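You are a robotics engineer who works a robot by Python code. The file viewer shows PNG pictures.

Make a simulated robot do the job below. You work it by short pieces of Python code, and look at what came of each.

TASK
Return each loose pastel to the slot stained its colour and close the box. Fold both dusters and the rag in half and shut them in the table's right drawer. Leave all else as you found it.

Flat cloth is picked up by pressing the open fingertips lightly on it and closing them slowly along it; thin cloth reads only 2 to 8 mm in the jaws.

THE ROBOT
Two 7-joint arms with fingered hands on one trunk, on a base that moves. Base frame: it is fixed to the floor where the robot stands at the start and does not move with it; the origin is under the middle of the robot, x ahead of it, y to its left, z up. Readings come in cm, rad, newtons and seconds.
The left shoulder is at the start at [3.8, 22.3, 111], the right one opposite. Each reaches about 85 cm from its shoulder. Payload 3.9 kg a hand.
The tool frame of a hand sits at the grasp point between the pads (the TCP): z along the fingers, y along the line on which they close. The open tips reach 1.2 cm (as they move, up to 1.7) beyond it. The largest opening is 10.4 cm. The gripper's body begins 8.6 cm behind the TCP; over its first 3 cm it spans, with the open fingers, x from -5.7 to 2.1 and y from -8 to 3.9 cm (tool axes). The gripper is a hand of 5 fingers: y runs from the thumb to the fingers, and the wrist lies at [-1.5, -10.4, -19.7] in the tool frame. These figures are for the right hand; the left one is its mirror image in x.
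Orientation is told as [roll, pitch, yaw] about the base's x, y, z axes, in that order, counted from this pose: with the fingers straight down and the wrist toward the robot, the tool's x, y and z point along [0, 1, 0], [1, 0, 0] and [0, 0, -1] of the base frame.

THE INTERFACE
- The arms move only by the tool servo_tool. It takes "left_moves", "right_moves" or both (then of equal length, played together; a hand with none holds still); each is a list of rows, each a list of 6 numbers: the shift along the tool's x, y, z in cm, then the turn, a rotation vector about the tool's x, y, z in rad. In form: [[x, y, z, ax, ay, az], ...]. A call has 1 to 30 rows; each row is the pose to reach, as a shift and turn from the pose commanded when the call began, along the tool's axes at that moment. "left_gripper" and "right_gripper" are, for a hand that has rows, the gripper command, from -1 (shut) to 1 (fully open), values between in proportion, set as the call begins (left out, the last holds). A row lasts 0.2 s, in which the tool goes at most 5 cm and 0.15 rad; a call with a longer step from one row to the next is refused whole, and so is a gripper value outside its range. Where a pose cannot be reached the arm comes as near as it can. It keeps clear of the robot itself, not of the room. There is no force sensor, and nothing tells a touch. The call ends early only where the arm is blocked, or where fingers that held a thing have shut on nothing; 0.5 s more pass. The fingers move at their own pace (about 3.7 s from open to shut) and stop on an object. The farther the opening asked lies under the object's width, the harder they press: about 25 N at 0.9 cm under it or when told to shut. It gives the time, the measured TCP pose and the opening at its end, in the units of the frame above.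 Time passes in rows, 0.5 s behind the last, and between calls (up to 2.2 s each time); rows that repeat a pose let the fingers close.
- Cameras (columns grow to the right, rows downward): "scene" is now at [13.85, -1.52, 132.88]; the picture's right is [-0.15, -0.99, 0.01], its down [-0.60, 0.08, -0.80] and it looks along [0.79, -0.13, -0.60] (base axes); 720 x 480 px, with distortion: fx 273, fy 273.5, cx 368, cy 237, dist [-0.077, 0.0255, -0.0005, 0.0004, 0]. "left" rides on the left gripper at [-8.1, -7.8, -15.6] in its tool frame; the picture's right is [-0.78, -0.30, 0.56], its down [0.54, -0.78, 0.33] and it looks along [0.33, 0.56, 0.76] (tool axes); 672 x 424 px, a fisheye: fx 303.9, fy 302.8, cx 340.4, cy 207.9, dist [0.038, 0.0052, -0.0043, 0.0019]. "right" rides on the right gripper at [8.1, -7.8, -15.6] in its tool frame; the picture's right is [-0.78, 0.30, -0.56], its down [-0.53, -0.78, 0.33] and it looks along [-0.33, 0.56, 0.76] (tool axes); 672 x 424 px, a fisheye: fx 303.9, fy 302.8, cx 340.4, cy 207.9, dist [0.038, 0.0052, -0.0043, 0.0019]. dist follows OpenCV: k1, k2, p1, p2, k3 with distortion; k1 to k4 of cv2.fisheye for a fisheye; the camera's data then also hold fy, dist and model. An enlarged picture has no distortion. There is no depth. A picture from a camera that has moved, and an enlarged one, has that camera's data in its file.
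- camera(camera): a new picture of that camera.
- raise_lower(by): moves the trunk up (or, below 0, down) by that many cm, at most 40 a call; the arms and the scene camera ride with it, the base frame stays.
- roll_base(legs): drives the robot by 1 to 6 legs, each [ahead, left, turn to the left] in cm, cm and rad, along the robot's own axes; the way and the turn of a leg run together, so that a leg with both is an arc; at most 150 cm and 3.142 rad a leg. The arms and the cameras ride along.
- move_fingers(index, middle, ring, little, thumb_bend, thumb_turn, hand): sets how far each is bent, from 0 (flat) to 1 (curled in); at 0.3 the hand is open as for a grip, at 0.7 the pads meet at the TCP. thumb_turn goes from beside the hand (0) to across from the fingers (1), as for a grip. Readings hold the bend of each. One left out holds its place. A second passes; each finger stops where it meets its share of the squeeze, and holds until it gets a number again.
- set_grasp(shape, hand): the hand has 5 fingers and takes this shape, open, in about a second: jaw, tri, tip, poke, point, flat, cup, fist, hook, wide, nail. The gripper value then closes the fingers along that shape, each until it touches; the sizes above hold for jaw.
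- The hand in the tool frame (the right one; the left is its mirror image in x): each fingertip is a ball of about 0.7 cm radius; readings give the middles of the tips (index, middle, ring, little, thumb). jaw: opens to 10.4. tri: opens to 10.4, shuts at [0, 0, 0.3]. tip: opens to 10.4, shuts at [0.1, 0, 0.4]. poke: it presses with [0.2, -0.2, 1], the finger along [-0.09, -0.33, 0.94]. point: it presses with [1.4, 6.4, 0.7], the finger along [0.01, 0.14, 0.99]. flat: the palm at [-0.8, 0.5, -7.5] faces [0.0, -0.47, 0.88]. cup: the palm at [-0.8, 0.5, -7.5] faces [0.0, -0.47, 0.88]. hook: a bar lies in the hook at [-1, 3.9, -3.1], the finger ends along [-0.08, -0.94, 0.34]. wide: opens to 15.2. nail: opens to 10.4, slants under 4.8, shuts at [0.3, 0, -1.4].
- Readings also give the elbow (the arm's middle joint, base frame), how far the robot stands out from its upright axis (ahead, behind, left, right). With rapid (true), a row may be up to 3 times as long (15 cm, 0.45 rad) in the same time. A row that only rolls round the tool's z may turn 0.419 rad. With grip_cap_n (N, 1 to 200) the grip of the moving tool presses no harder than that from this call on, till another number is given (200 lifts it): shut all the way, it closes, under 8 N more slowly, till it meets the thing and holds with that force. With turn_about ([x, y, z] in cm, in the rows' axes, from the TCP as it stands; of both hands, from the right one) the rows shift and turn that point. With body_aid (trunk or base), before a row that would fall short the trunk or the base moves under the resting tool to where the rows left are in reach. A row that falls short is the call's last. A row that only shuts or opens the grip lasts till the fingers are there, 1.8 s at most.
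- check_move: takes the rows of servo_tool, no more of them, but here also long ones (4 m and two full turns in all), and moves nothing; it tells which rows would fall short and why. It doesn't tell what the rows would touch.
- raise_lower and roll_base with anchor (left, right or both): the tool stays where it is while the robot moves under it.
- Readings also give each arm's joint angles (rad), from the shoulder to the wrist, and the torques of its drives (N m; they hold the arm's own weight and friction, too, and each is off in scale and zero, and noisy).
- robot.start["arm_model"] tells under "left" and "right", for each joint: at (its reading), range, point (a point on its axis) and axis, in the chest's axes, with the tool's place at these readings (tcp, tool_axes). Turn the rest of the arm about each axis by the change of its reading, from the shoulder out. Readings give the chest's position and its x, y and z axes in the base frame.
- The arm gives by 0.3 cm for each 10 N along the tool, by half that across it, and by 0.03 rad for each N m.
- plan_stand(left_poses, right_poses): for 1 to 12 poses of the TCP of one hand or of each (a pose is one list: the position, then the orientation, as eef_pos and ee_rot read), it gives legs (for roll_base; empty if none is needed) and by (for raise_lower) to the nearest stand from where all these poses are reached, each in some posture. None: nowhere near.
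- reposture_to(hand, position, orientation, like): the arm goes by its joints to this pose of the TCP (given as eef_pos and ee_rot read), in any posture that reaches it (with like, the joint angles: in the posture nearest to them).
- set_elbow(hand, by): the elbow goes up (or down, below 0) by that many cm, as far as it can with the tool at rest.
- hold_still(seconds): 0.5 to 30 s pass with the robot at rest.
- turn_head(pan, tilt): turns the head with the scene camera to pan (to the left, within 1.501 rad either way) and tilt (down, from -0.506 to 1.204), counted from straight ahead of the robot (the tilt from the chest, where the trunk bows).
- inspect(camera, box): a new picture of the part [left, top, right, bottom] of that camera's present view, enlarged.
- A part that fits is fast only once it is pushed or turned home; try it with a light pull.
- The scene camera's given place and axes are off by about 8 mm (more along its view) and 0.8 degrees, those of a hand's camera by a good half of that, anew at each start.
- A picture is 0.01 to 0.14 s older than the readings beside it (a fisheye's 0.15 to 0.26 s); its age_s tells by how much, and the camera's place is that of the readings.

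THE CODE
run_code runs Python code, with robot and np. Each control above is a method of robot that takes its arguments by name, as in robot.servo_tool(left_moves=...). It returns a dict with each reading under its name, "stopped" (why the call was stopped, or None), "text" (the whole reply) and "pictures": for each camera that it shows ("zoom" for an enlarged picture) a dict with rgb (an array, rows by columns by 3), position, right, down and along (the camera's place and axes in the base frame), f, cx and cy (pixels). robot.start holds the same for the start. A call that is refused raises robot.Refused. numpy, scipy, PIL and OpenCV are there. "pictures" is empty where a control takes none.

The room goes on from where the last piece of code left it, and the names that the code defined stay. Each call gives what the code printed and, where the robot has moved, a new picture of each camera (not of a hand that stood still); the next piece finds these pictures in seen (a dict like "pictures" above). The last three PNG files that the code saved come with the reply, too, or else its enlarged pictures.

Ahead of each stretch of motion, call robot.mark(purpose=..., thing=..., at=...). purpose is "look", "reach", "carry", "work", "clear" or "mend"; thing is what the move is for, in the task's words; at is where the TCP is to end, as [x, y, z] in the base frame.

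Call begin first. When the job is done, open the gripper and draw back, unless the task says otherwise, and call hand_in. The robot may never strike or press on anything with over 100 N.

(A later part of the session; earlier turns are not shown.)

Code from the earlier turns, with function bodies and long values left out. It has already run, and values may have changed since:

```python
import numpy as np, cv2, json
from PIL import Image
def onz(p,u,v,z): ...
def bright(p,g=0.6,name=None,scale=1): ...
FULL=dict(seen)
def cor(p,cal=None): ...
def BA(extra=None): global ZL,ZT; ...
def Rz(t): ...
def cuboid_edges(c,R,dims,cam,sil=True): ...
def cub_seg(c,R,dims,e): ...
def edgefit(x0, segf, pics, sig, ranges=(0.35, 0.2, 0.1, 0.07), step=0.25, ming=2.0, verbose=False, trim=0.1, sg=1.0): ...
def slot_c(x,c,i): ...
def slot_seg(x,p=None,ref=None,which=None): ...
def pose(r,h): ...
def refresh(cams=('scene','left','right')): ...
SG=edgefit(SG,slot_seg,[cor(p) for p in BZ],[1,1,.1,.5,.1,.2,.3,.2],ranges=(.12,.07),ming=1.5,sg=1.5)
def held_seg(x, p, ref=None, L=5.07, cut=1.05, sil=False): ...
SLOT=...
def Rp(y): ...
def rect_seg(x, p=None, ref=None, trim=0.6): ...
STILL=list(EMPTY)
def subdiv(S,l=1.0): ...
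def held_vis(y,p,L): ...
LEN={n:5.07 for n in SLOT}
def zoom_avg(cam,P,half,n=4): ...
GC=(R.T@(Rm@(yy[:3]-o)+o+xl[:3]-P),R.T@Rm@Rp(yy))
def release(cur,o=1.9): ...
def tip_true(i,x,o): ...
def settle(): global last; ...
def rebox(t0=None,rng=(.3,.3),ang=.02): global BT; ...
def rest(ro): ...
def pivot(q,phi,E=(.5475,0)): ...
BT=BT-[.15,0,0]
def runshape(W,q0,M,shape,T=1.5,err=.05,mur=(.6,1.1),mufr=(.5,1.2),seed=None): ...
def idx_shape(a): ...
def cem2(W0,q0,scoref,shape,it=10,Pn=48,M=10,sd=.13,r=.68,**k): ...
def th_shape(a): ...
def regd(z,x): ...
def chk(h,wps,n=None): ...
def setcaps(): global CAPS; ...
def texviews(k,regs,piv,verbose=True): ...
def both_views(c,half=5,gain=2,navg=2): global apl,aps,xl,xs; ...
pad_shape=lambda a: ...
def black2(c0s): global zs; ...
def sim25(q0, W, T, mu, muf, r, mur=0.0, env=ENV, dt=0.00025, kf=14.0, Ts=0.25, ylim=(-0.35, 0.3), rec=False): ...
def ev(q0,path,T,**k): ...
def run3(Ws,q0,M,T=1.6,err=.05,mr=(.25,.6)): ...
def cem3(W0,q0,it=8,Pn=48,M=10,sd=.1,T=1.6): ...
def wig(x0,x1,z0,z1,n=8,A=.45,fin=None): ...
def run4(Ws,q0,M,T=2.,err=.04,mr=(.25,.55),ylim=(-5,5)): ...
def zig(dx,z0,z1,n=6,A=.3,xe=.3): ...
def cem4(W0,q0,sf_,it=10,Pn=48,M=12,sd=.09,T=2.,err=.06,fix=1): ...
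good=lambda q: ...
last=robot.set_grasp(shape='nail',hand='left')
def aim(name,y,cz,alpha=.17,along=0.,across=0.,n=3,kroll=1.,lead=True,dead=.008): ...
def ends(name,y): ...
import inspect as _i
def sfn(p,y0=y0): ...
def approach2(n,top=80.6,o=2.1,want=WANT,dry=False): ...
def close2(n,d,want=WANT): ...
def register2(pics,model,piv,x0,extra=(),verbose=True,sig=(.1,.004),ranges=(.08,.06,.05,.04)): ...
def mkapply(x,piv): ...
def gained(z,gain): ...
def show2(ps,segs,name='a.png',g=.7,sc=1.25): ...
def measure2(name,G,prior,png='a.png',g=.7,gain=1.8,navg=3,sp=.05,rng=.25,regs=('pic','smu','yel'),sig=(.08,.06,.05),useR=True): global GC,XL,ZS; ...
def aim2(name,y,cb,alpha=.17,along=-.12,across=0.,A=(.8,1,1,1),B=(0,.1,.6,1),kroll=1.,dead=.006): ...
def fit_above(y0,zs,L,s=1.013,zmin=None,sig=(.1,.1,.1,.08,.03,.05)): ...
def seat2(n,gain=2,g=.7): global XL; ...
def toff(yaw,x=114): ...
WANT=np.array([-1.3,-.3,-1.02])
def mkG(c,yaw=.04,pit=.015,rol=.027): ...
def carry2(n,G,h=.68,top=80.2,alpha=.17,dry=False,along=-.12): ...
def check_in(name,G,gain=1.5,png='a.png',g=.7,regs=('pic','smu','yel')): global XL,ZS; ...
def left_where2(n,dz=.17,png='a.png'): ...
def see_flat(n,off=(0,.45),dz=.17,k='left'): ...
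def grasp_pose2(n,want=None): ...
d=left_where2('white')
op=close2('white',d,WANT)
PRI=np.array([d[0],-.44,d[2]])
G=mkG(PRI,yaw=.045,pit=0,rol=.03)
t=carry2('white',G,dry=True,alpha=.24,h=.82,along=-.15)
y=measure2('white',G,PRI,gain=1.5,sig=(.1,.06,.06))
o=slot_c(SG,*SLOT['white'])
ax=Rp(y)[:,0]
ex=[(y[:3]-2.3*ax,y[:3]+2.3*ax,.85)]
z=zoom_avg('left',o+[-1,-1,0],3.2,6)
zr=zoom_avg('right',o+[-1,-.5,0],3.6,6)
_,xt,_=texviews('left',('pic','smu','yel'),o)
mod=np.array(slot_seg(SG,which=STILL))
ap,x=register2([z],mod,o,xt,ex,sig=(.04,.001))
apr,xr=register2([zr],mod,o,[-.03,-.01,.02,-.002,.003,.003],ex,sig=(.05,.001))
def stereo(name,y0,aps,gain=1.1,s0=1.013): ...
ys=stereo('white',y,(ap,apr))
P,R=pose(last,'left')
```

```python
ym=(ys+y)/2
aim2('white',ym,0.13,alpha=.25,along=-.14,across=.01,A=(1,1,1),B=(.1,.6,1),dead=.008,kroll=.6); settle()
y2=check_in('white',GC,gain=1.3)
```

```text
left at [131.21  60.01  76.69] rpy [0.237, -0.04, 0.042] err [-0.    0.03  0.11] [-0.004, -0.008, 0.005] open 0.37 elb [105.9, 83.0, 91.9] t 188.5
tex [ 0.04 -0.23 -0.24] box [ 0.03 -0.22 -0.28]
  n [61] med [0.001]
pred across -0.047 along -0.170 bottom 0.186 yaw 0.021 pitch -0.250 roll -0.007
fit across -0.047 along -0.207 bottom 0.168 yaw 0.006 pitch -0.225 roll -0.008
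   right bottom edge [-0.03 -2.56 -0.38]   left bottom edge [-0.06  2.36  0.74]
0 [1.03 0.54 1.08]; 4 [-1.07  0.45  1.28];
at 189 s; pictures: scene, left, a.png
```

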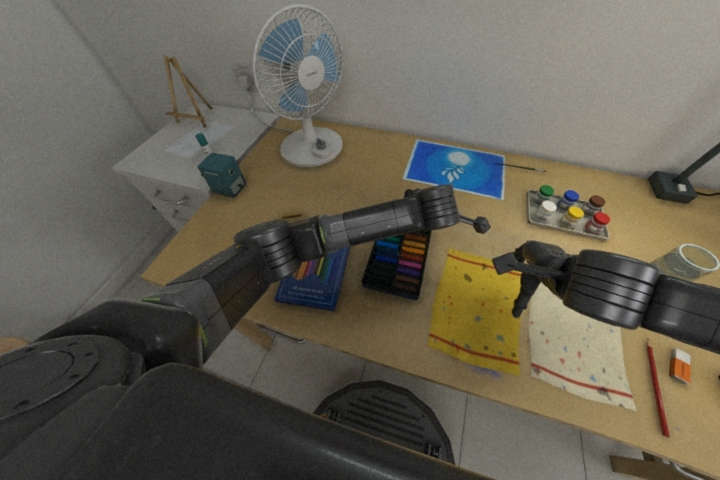

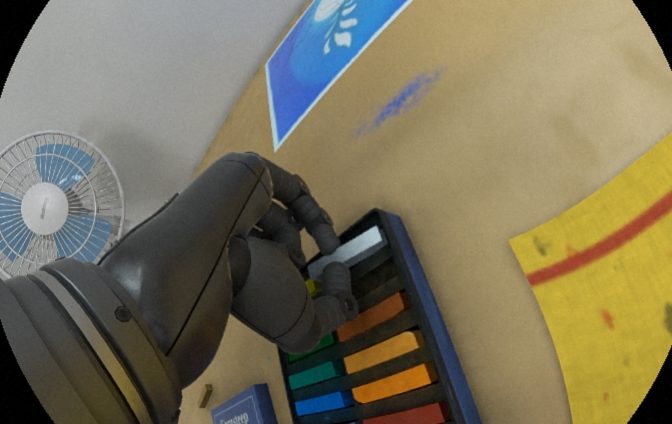

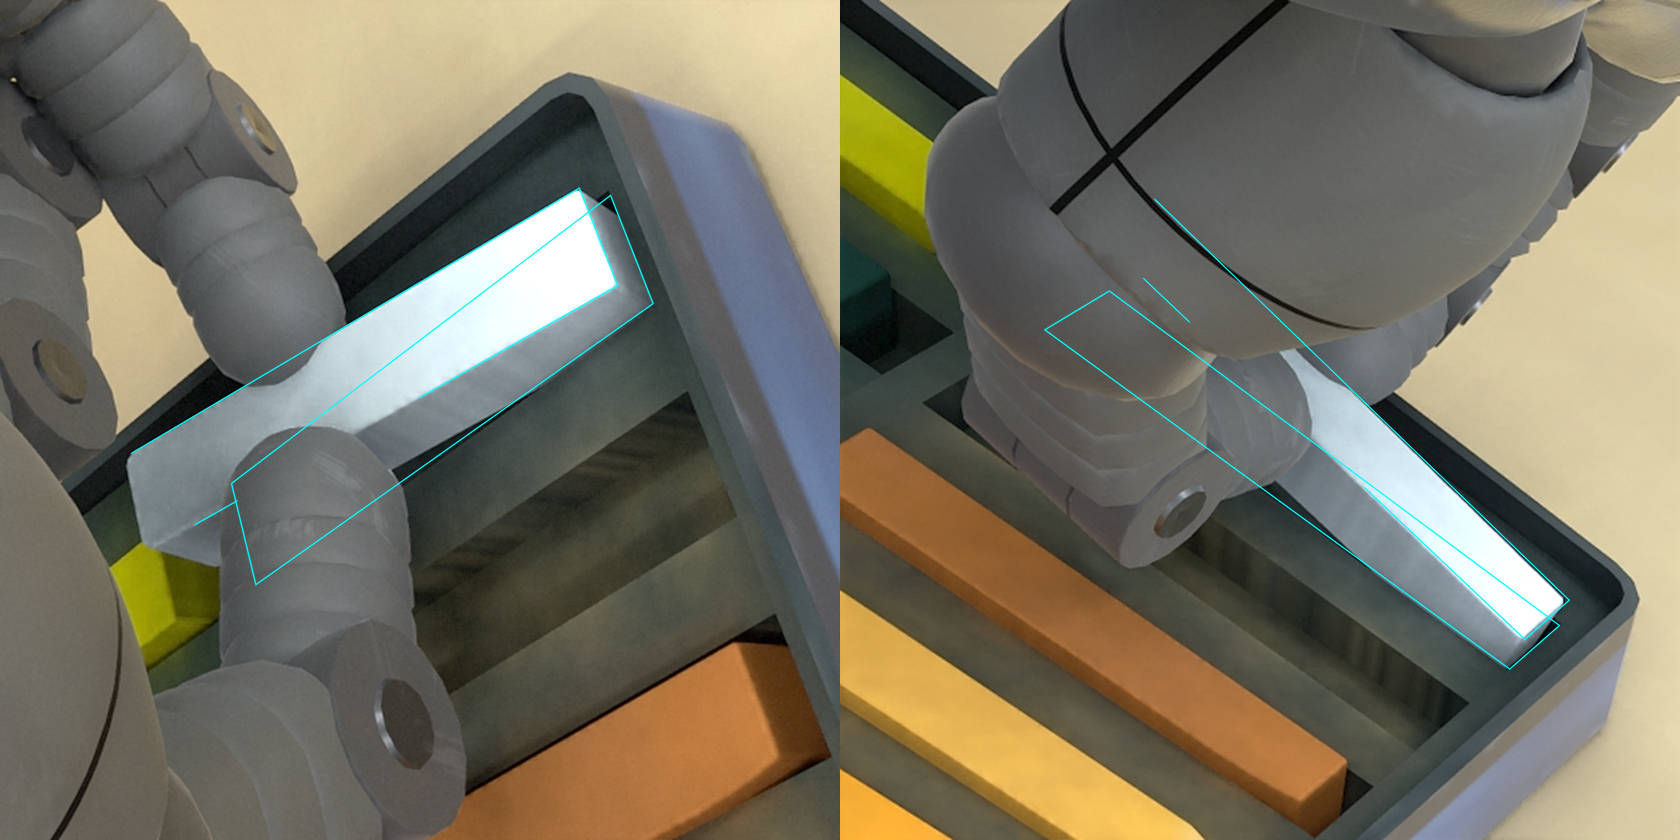

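```python
release('white',1.4)
refresh(); o=slot_c(SG,*SLOT['white'])
show2([gained(cor(zoom_avg(k,o,4,2)),1.5) for k in('left','right')],[])
print(approach2('ochre',want=WANT,dry=True))
```

```text
left at [131.14  60.02  78.73] rpy [0.244, -0.037, 0.035] err [-0.07  0.04  0.15] [0.003, -0.004, -0.001] open 1.5 elb [106.4, 83.0, 92.6] t 191.0
[126.07  93.65  74.58] 17
every row is in reach
left fingertips at the last pose, as now bent (base frame): [[127.5, 94.1, 76.0], [125.2, 94.3, 79.4], [124.2, 95.5, 80.3], [123.5, 96.4, 80.9], [124.7, 92.6, 76.2]]
at 191 s; pictures: scene, left, a.png
```

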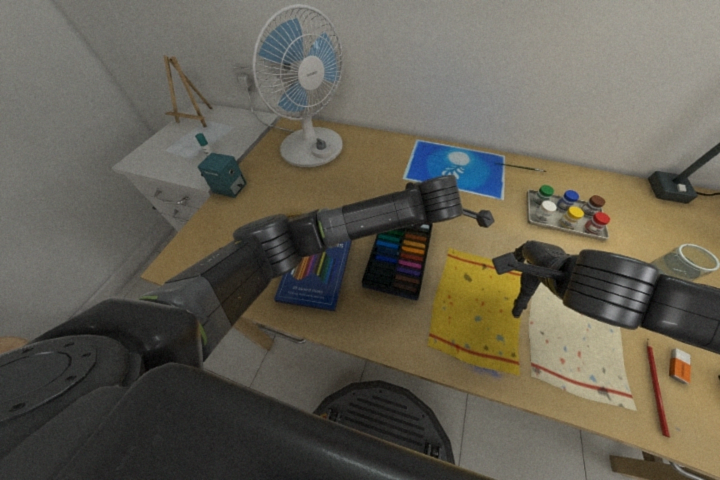

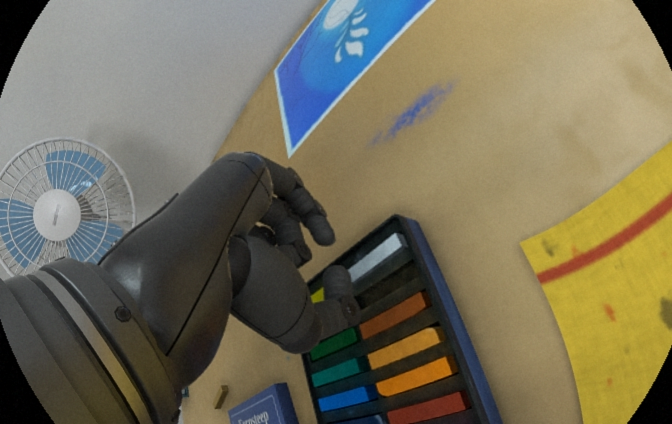

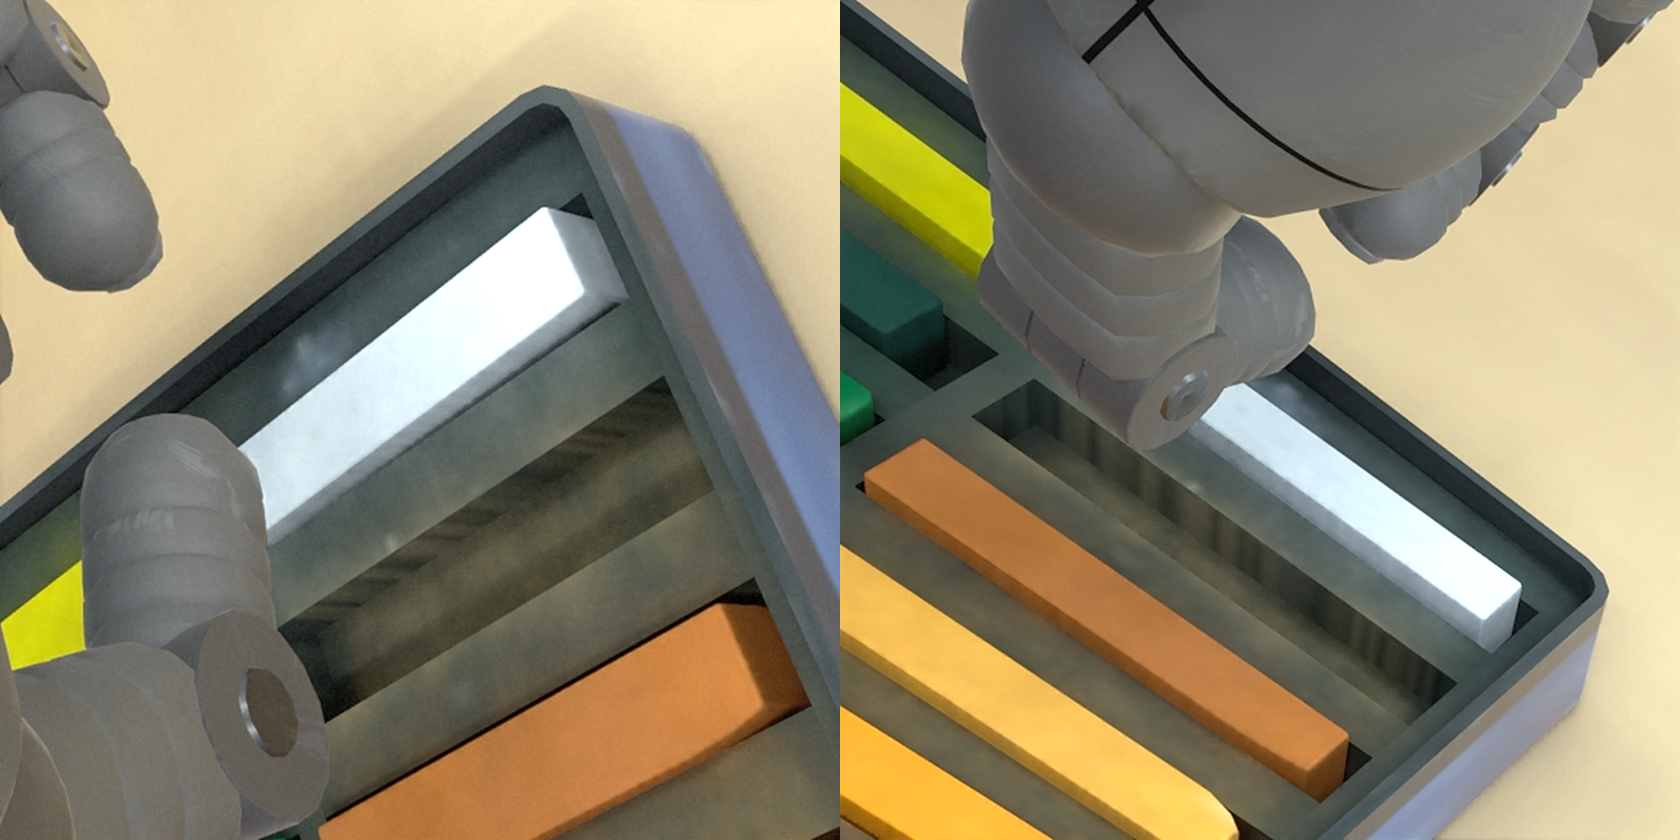

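```python
STILL.remove(SLOT['white'])
r=approach2('ochre',want=WANT,o=2.2); settle()
LEN['ochre']=5.03
d=left_where2('ochre'); print(last['left_fingertips'][::4])
LIDV=[dict(FULL['left'])]+[zoom_avg('left',c,5,2) for c in [(124,86,76),(124,75,76)]]
BT0=BT.copy(); rebox(); print(BT0,BT)
```

```text
left at [126.01  93.59  74.7 ] rpy [-0.004, 0.0, 0.487] err [-0.06 -0.06  0.12] [-0.004, -0.002, 0.001] open 2.24 elb [89.8, 105.2, 96.0] t 195.5
  n [143] med [0.008]
ochre in tool [-1.23 -0.4  -0.96] yaw vs PP -0.003 offset [-0.09 -0.26]
[[-0.33, 1.9, -1.29], [-0.34, -1.91, -1.53]]
  n [415, 480] med [0.018, 0.021]
box 0.82 [1.57, 0.166, 0.001]
[1.6  0.17 0.  ] [1.57 0.17 0.  ]
at 196 s; pictures: scene, left, a.png
```

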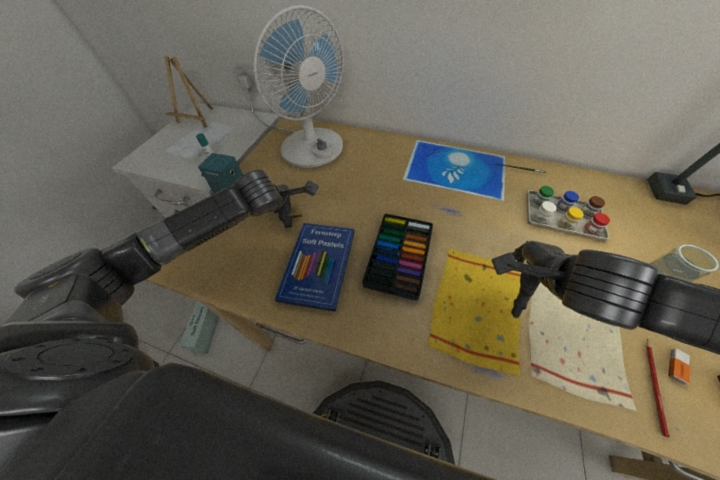

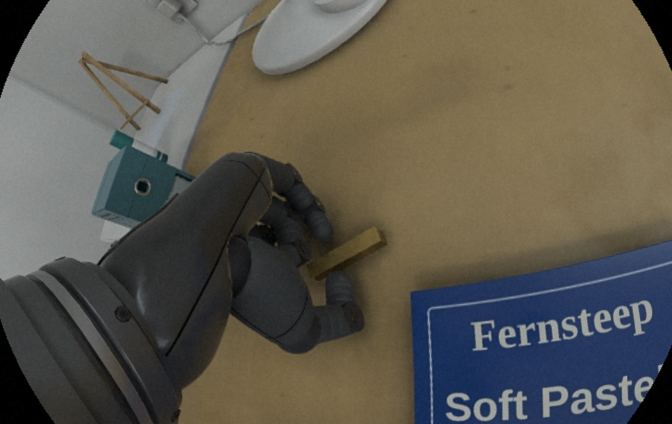

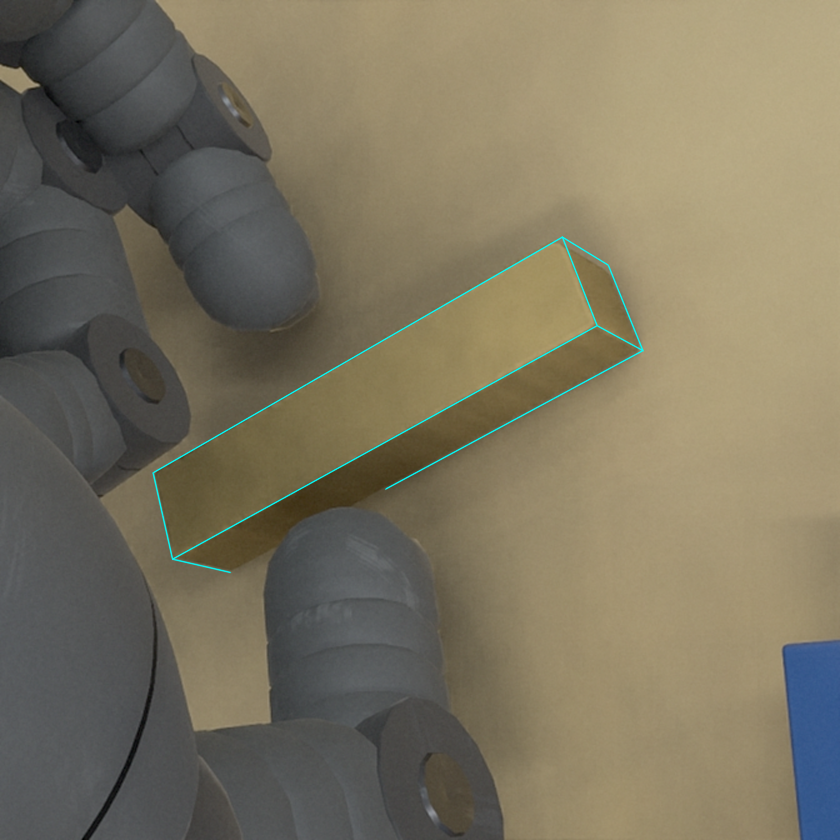

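```python
refresh()
LIDS=[zoom_avg('scene',(115,80,76),13,3),zoom_avg('right',(117,78,76),10,3),zoom_avg('scene',(122,61.8,77),12,3),zoom_avg('right',(122,61.8,77),11,3)]
LIDF={k:dict(FULL[k]) for k in FULL}
aps_l,_,_=texviews('scene',['yel','pic','lid'],[118,70,77]); apr_l,_,_=texviews('right',['yel','pic','smu','lid'],[118,70,77])
LIDS2=[zoom_avg('scene',c,4,3) for c in [(105,86,76),(105,72,76),(125,88,76),(126,74,76),(112,68,76),(112,55.5,76)]]
LIDR2=[zoom_avg('right',c,3,3) for c in [(126,74,76),(112,55.5,76.5),(132,55.5,76.5),(112,68,77),(116,73,76)]]
op=close2('ochre',d,WANT)
PRI=np.array([d[0]-.03,-.45,d[2]]); G=mkG(PRI,yaw=.042,pit=0,rol=.03)
assert .3<op<1.1
t=carry2('ochre',G,dry=True,alpha=.2,h=.72); print(t); assert 'every row' in t
carry2('ochre',G,alpha=.2,h=.72); settle()
y=measure2('ochre',G,PRI,gain=2,sig=(.1,.06,.06))
```

```text
yel 43 [-0.   -0.01]; pic 30 [-0.01 -0.01]; lid 42 [ 0.   -0.02]; texreg [ 0.   -0.02 -0.01] [0.0005, -0.0003, 0.0002] med 0.01
yel 49 [-0.    0.03]; pic 25 [-0.02  0.03]; smu 5 [0.01 0.05]; texreg [-0.01  0.04  0.  ] [-0.0001, 0.0003, 0.0001] med 0.008
left at [126.    93.62  74.71] rpy [-0.004, 0.0, 0.487] err [-0.07 -0.03  0.13] [-0.004, -0.002, 0.001] open 0.51 elb [89.8, 105.2, 96.0] t 197.6
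[[-0.35, 0.79, -1.33], [-0.31, -1.3, -1.5]]
[129.27  59.95  77.16] [ 0.2  -0.04  0.04] 22
every row is in reach
left fingertips at the last pose, as now bent (base frame): [[130.0, 59.3, 78.5], [128.6, 59.8, 82.4], [128.2, 61.1, 83.5], [128.0, 62.1, 84.4], [127.9, 59.3, 78.7]]
left at [129.19  60.01  77.23] rpy [0.199, -0.042, 0.044] err [-0.08  0.06  0.07] [0.0, -0.004, -0.001] open 0.37 elb [105.0, 84.0, 91.1] t 203.1
[[-0.35, 0.79, -1.33], [-0.26, -1.3, -1.47]]
tex [ 0.03 -0.25 -0.2 ] box [ 0.04 -0.23 -0.26] [0.004, -0.008, -0.005]
  n [92] med [0.002]
  n [90] med [0.003]
size-only in hand [-1.37 -0.57 -1.13] slide per axis [0.28 0.3  0.22] used 0.235
ochre vs slot: across -0.064 along -0.099 bottom above foam 0.749 yaw 0.0162 pitch -0.218 roll -0.023
in hand [-1.28 -0.48 -0.94] [0.999, 0.029, -0.021] [0.029, -1.0, -0.004]
   right bottom edge [-0.01 -2.45  0.22]   left bottom edge [-0.09  2.46  1.3 ]
at 204 s; pictures: scene, left, a.png
```

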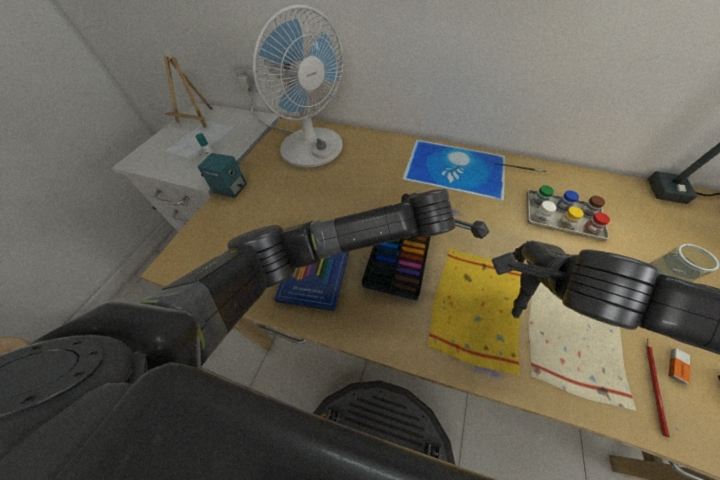

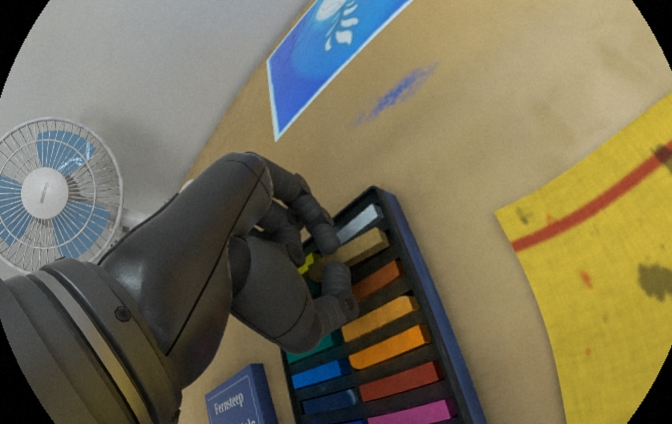

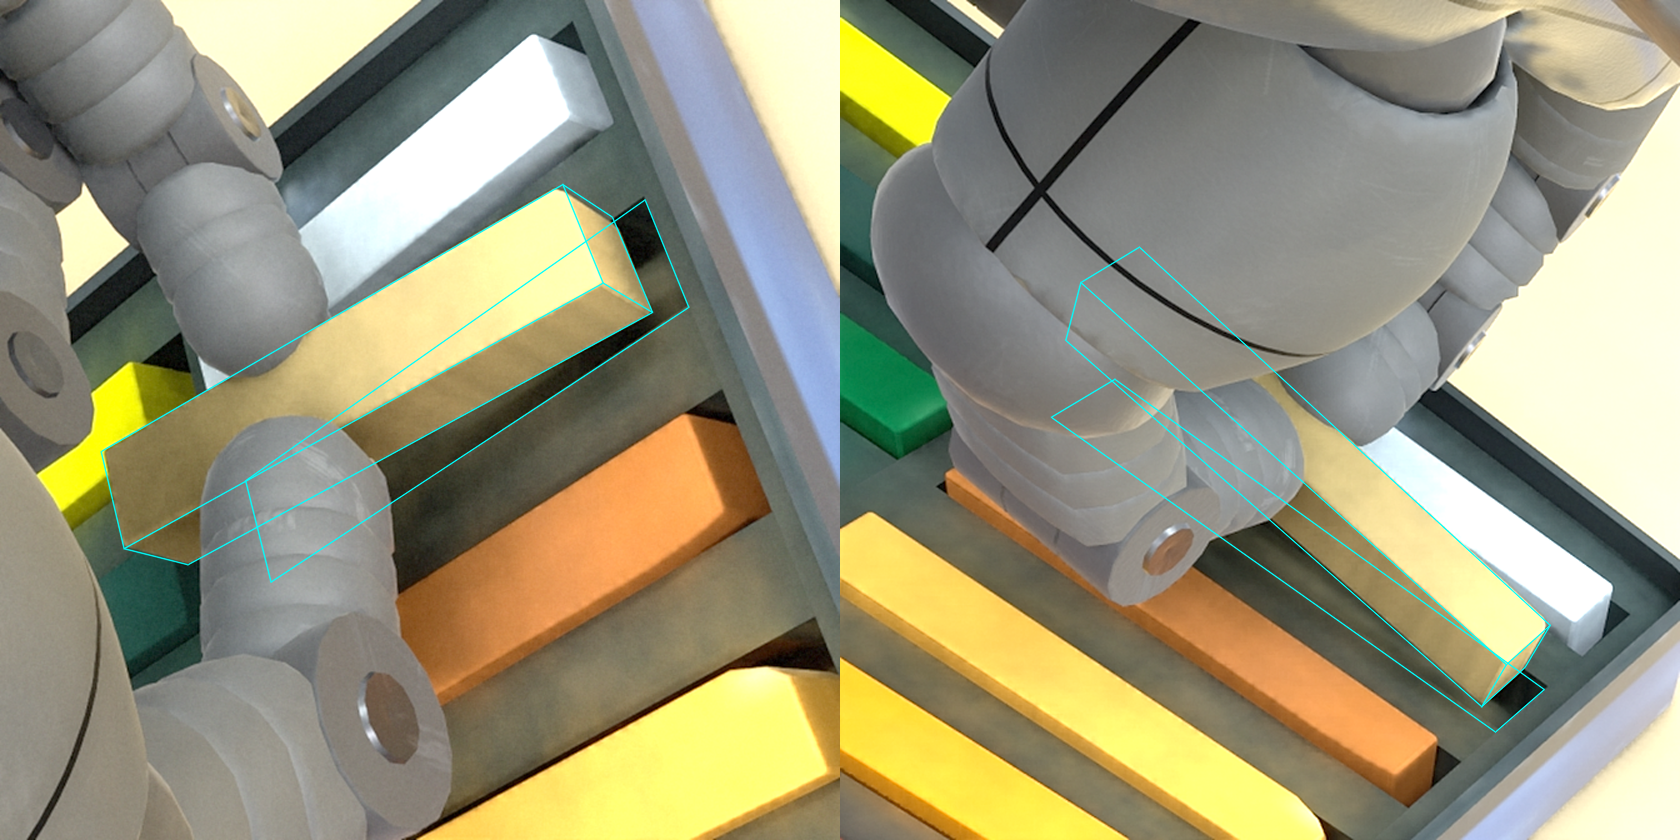

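```python
o=slot_c(SG,*SLOT['ochre']); ax=Rp(y)[:,0]; ex=[(y[:3]-2.3*ax,y[:3]+2.3*ax,.85)]
z=zoom_avg('left',o+[0,-1,0],3.2,6); zr=zoom_avg('right',o+[0,-.5,0],3.6,6)
_,xt,_=texviews('left',('pic','smu','yel'),o)
mod=np.array(slot_seg(SG,which=STILL))
ap,x=register2([z],mod,o,xt,ex,sig=(.03,.001)); apr,xr=register2([zr],mod,o,[-.02,.02,.01,-.0005,.001,.001],ex,sig=(.04,.001))
ys=stereo('ochre',y,(ap,apr),gain=1.8)
P,R=pose(last,'left'); print(R.T@(ys[:3]+x[:3]-P))
```

```text
pic 26 [-0.5  -0.35]; smu 5 [-0.24 -0.27]; yel 4 [-0.01 -0.27]; texreg [ 0.03 -0.25 -0.2 ] [-0.0013, 0.0012, -0.0011] med 0.011
  n [8] med [0.001]
left reg [ 0.01 -0.25 -0.21] [-0.0012, 0.0012, -0.001]
  n [4] med [0.003]
right reg [-0.01  0.02  0.02] [-0.0005, 0.0011, 0.0012]
  n [103, 79] med [0.004, 0.004]
across -0.069 along -0.094 bottom 0.724 yaw 0.013 pitch -0.221 roll -0.035 [1.013, 1.008]
   right bottom edge [-0.02 -2.44  0.18]   left bottom edge [-0.08  2.46  1.29]
[-1.29 -0.5  -0.97]
at 204 s; pictures: a.png
```

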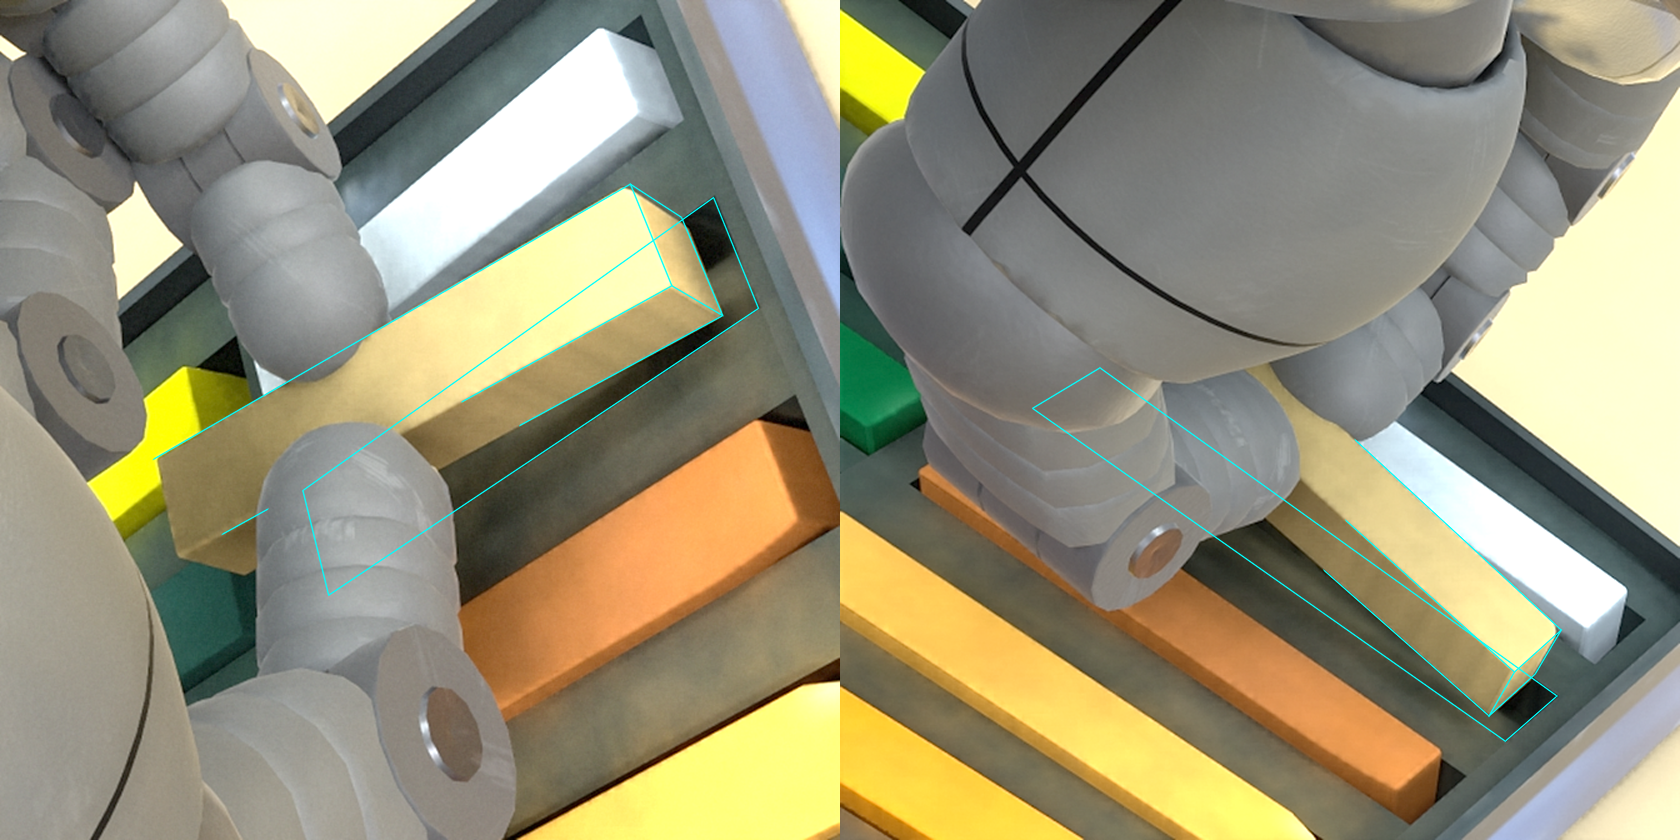

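```python
ym=(ys+y)/2
aim2('ochre',ym,0.02,alpha=.215,along=-.13,across=-.005,A=(.8,1,1),B=(.1,.6,1),dead=.008,kroll=.7); settle()
y2=check_in('ochre',GC,gain=1.8)
```

```text
left at [129.28  59.98  76.5 ] rpy [0.196, -0.023, 0.035] err [-0.04  0.08  0.07] [0.002, -0.005, 0.0] open 0.37 elb [104.9, 84.0, 90.9] t 204.5
tex [ 0.03 -0.24 -0.23] box [ 0.03 -0.21 -0.27]
  n [62] med [0.001]
pred across 0.023 along -0.121 bottom 0.074 yaw 0.004 pitch -0.214 roll -0.004
fit across 0.013 along -0.139 bottom 0.060 yaw 0.002 pitch -0.209 roll -0.003
   right bottom edge [ 0.02 -2.5  -0.45]   left bottom edge [0.01 2.42 0.59]
0 [1.1  0.58 1.02]; 4 [-0.99  0.58  1.13];
at 205 s; pictures: scene, left, a.png
```

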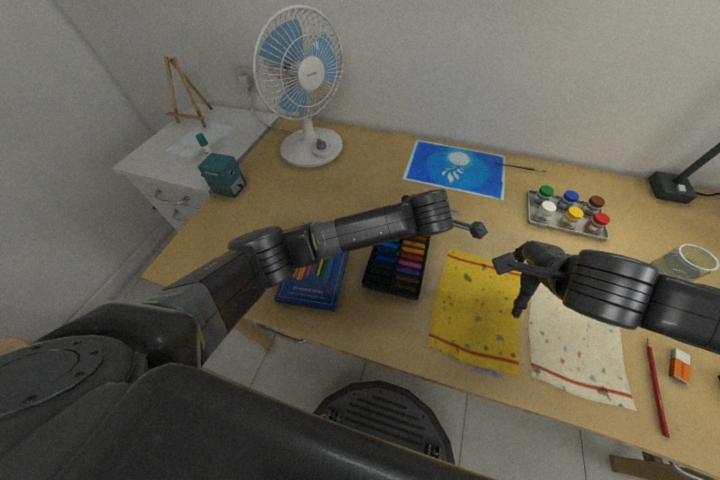

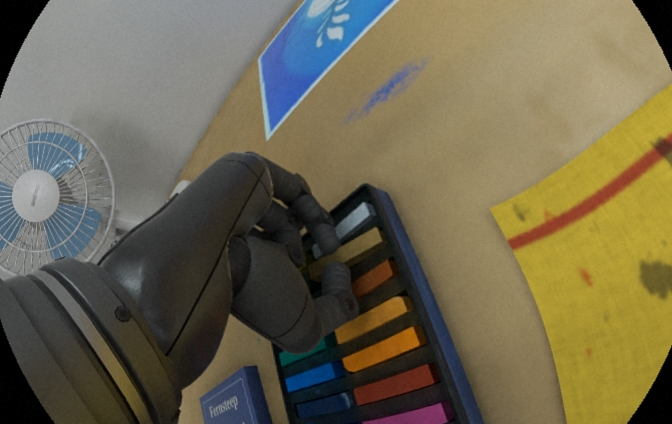

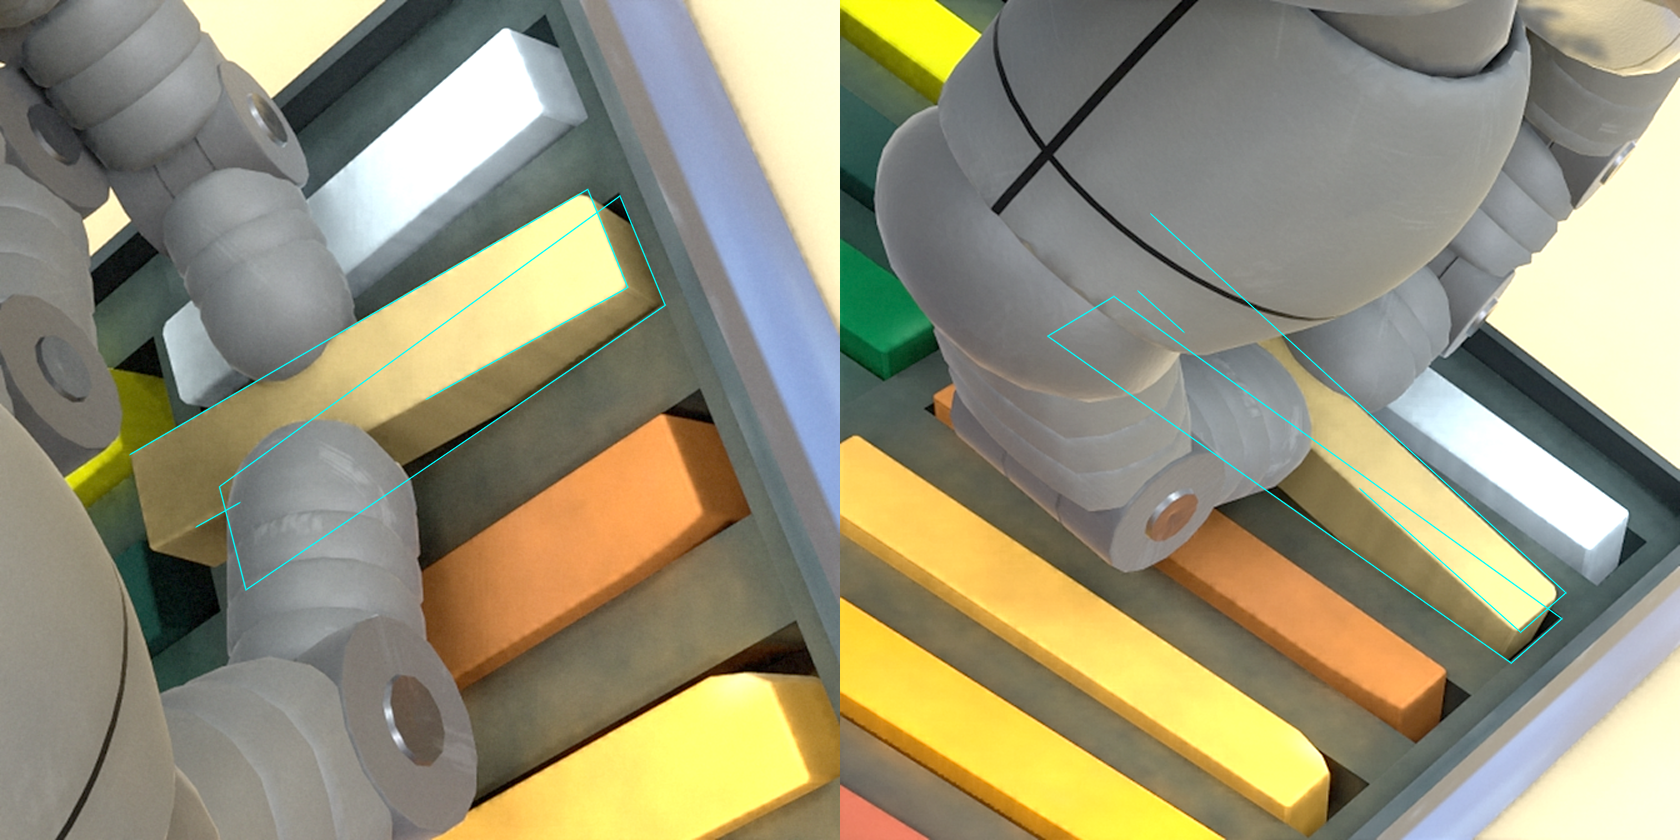

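```python
release('ochre',1.4)
refresh(); o=slot_c(SG,*SLOT['ochre'])
show2([gained(cor(zoom_avg(k,o,4,2)),1.8) for k in('left','right')],[])
Image.fromarray(np.hstack([bright(LIDS[0],.7)[:672],np.pad(bright(LIDS[1],.7),((0,0),(0,0),(0,0)))[:bright(LIDS[0],.7).shape[0]]])).save('b.png')
ims=[cv2.resize(bright(gained(p,1.6),.7),(420,420)) for p in LIDR2[:4]]
ims2=[cv2.resize(bright(gained(p,1.6),.7),(420,280)) for p in LIDS2]
Image.fromarray(np.vstack([np.hstack(ims),np.hstack(ims2[:4]),np.hstack(ims2[4:]+[ims2[0]*0]*2)])).save('c.png')
```

```text
left at [129.24  59.95  78.49] rpy [0.196, -0.023, 0.035] err [-0.08  0.05  0.06] [0.002, -0.005, 0.0] open 1.46 elb [105.5, 84.1, 91.9] t 206.9
at 207 s; pictures: scene, left, a.png, b.png, c.png
```

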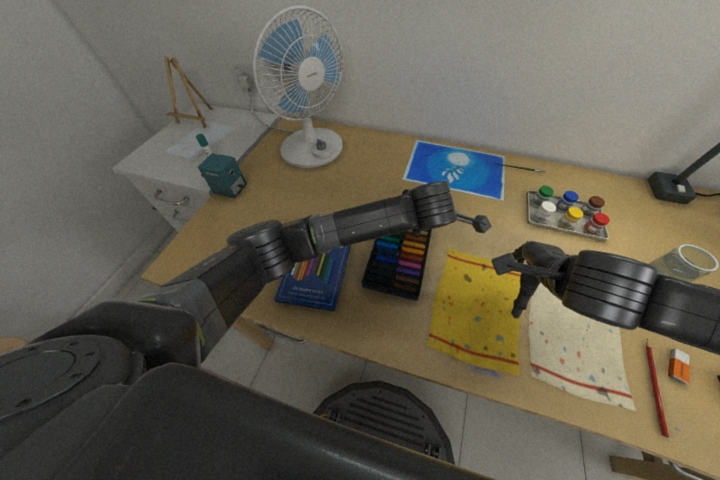

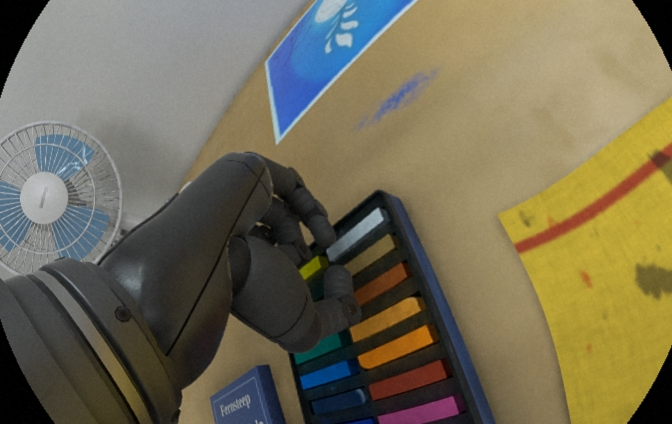

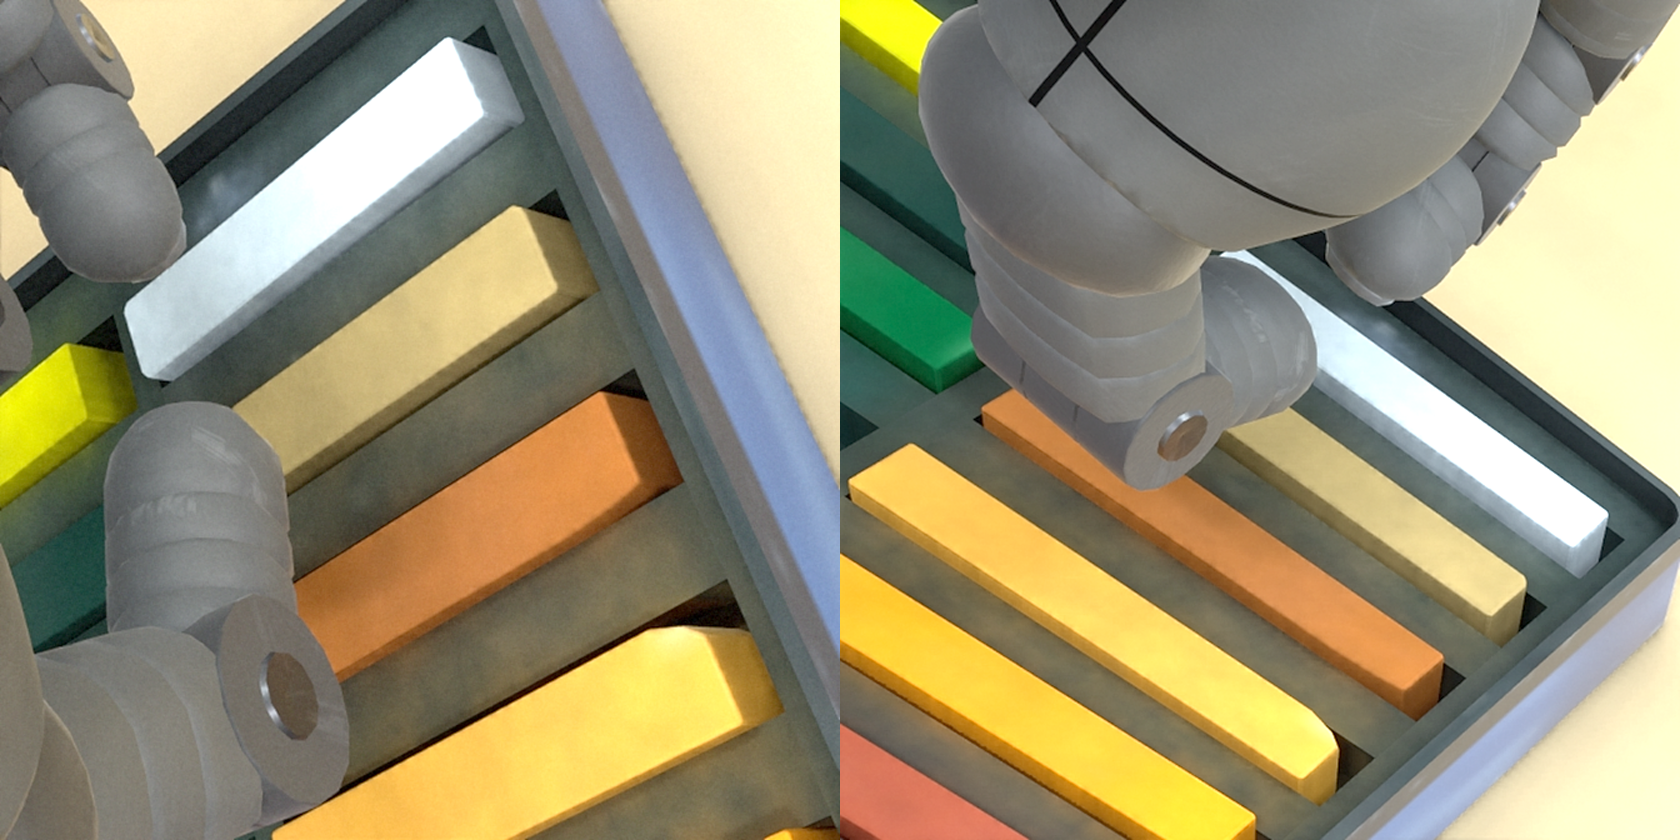

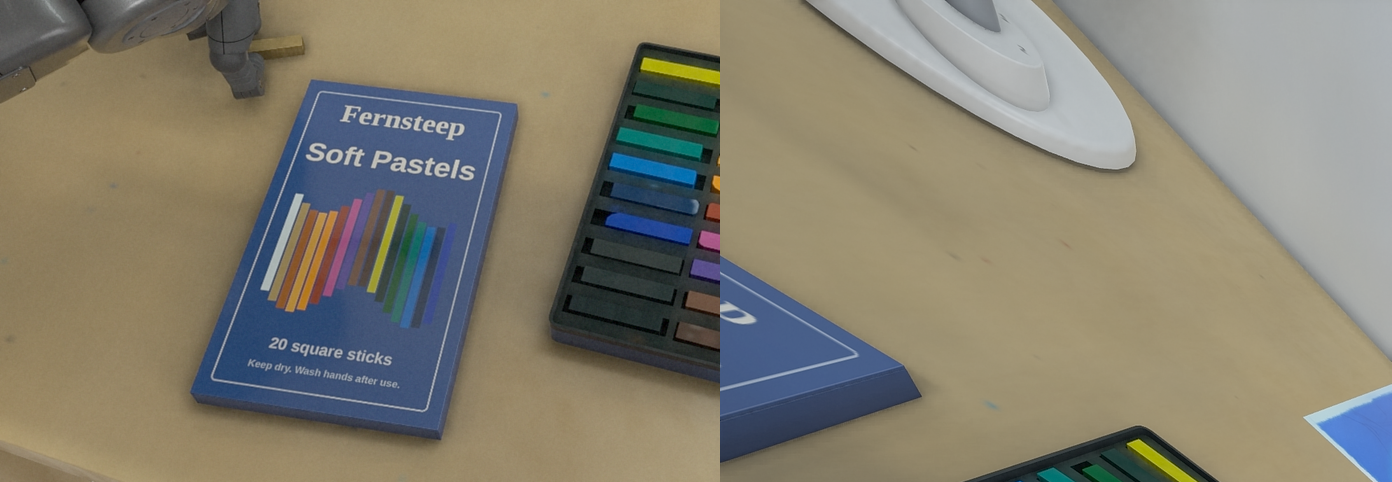

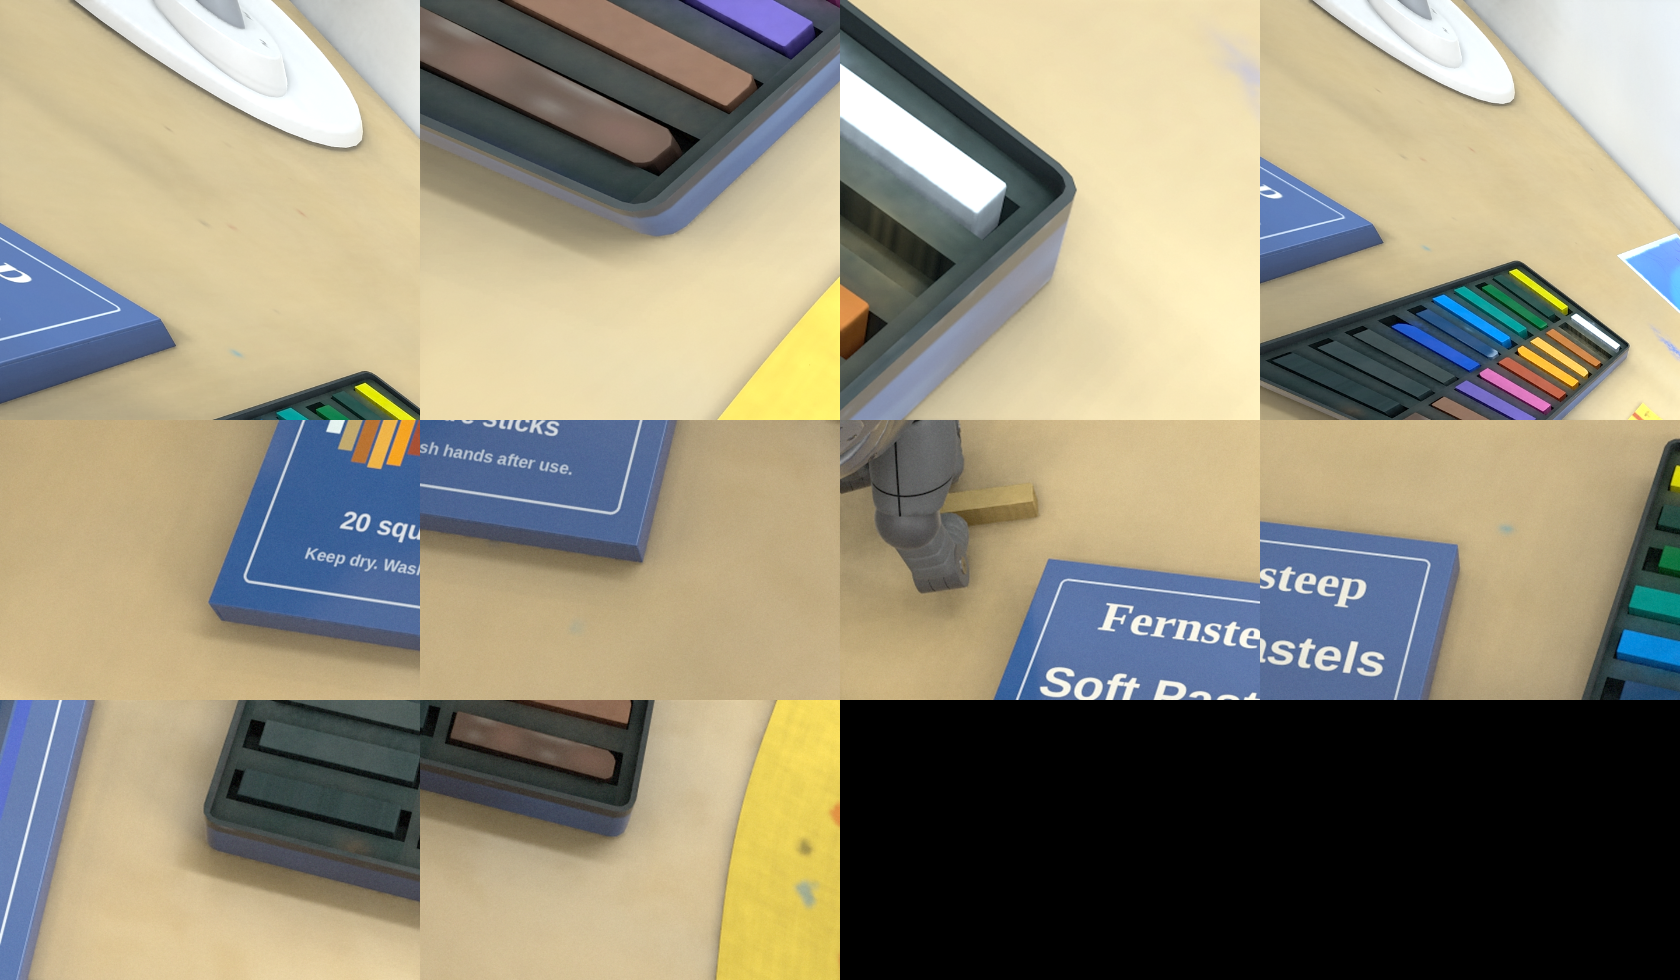

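```python
if SLOT['ochre'] in STILL: STILL.remove(SLOT['ochre'])
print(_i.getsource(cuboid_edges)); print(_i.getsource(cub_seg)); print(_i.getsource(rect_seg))
def clean(q): return {a:b for a,b in q.items() if a!='_g' and not isinstance(a,tuple)}
pics=[clean(aps_l(LIDS[0]))]+[clean(aps_l(p)) for p in LIDS2[:4]]+[clean(apr_l(LIDS[1]))]
def lidg(x): return (np.array([x[0],x[1],ZT+x[5]/2]),Rz(x[2]),(x[3],x[4],x[5]))
def lidseg(x,p,ref): return [cub_seg(*lidg(x),e) for e in cuboid_edges(*lidg(ref),p['position'])]
cs=[onz(pics[0],np.array([[310,80],[518,103],[441,432],[191,393]],float),76.78)]
print(cs)
```

```text
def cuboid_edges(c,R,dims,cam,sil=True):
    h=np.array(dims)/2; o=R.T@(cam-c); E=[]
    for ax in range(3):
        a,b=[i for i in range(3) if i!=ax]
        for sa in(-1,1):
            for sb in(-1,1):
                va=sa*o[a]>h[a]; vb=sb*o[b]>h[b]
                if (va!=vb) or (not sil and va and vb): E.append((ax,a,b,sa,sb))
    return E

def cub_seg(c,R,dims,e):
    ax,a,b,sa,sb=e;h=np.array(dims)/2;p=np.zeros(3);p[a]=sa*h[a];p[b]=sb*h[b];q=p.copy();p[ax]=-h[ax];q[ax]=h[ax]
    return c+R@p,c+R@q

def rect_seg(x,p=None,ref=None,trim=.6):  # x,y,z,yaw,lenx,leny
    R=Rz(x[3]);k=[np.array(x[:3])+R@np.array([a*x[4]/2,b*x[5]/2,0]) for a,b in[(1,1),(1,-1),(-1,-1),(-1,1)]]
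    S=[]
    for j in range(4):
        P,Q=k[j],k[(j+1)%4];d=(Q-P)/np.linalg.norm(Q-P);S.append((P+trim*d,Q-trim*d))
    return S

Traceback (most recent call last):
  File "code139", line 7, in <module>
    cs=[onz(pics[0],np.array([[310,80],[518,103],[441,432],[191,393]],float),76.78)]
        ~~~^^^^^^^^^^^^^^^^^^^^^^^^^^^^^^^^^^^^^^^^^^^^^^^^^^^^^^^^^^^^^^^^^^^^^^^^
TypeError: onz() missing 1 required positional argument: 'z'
at 207 s; pictures: none, as the robot has not moved
```

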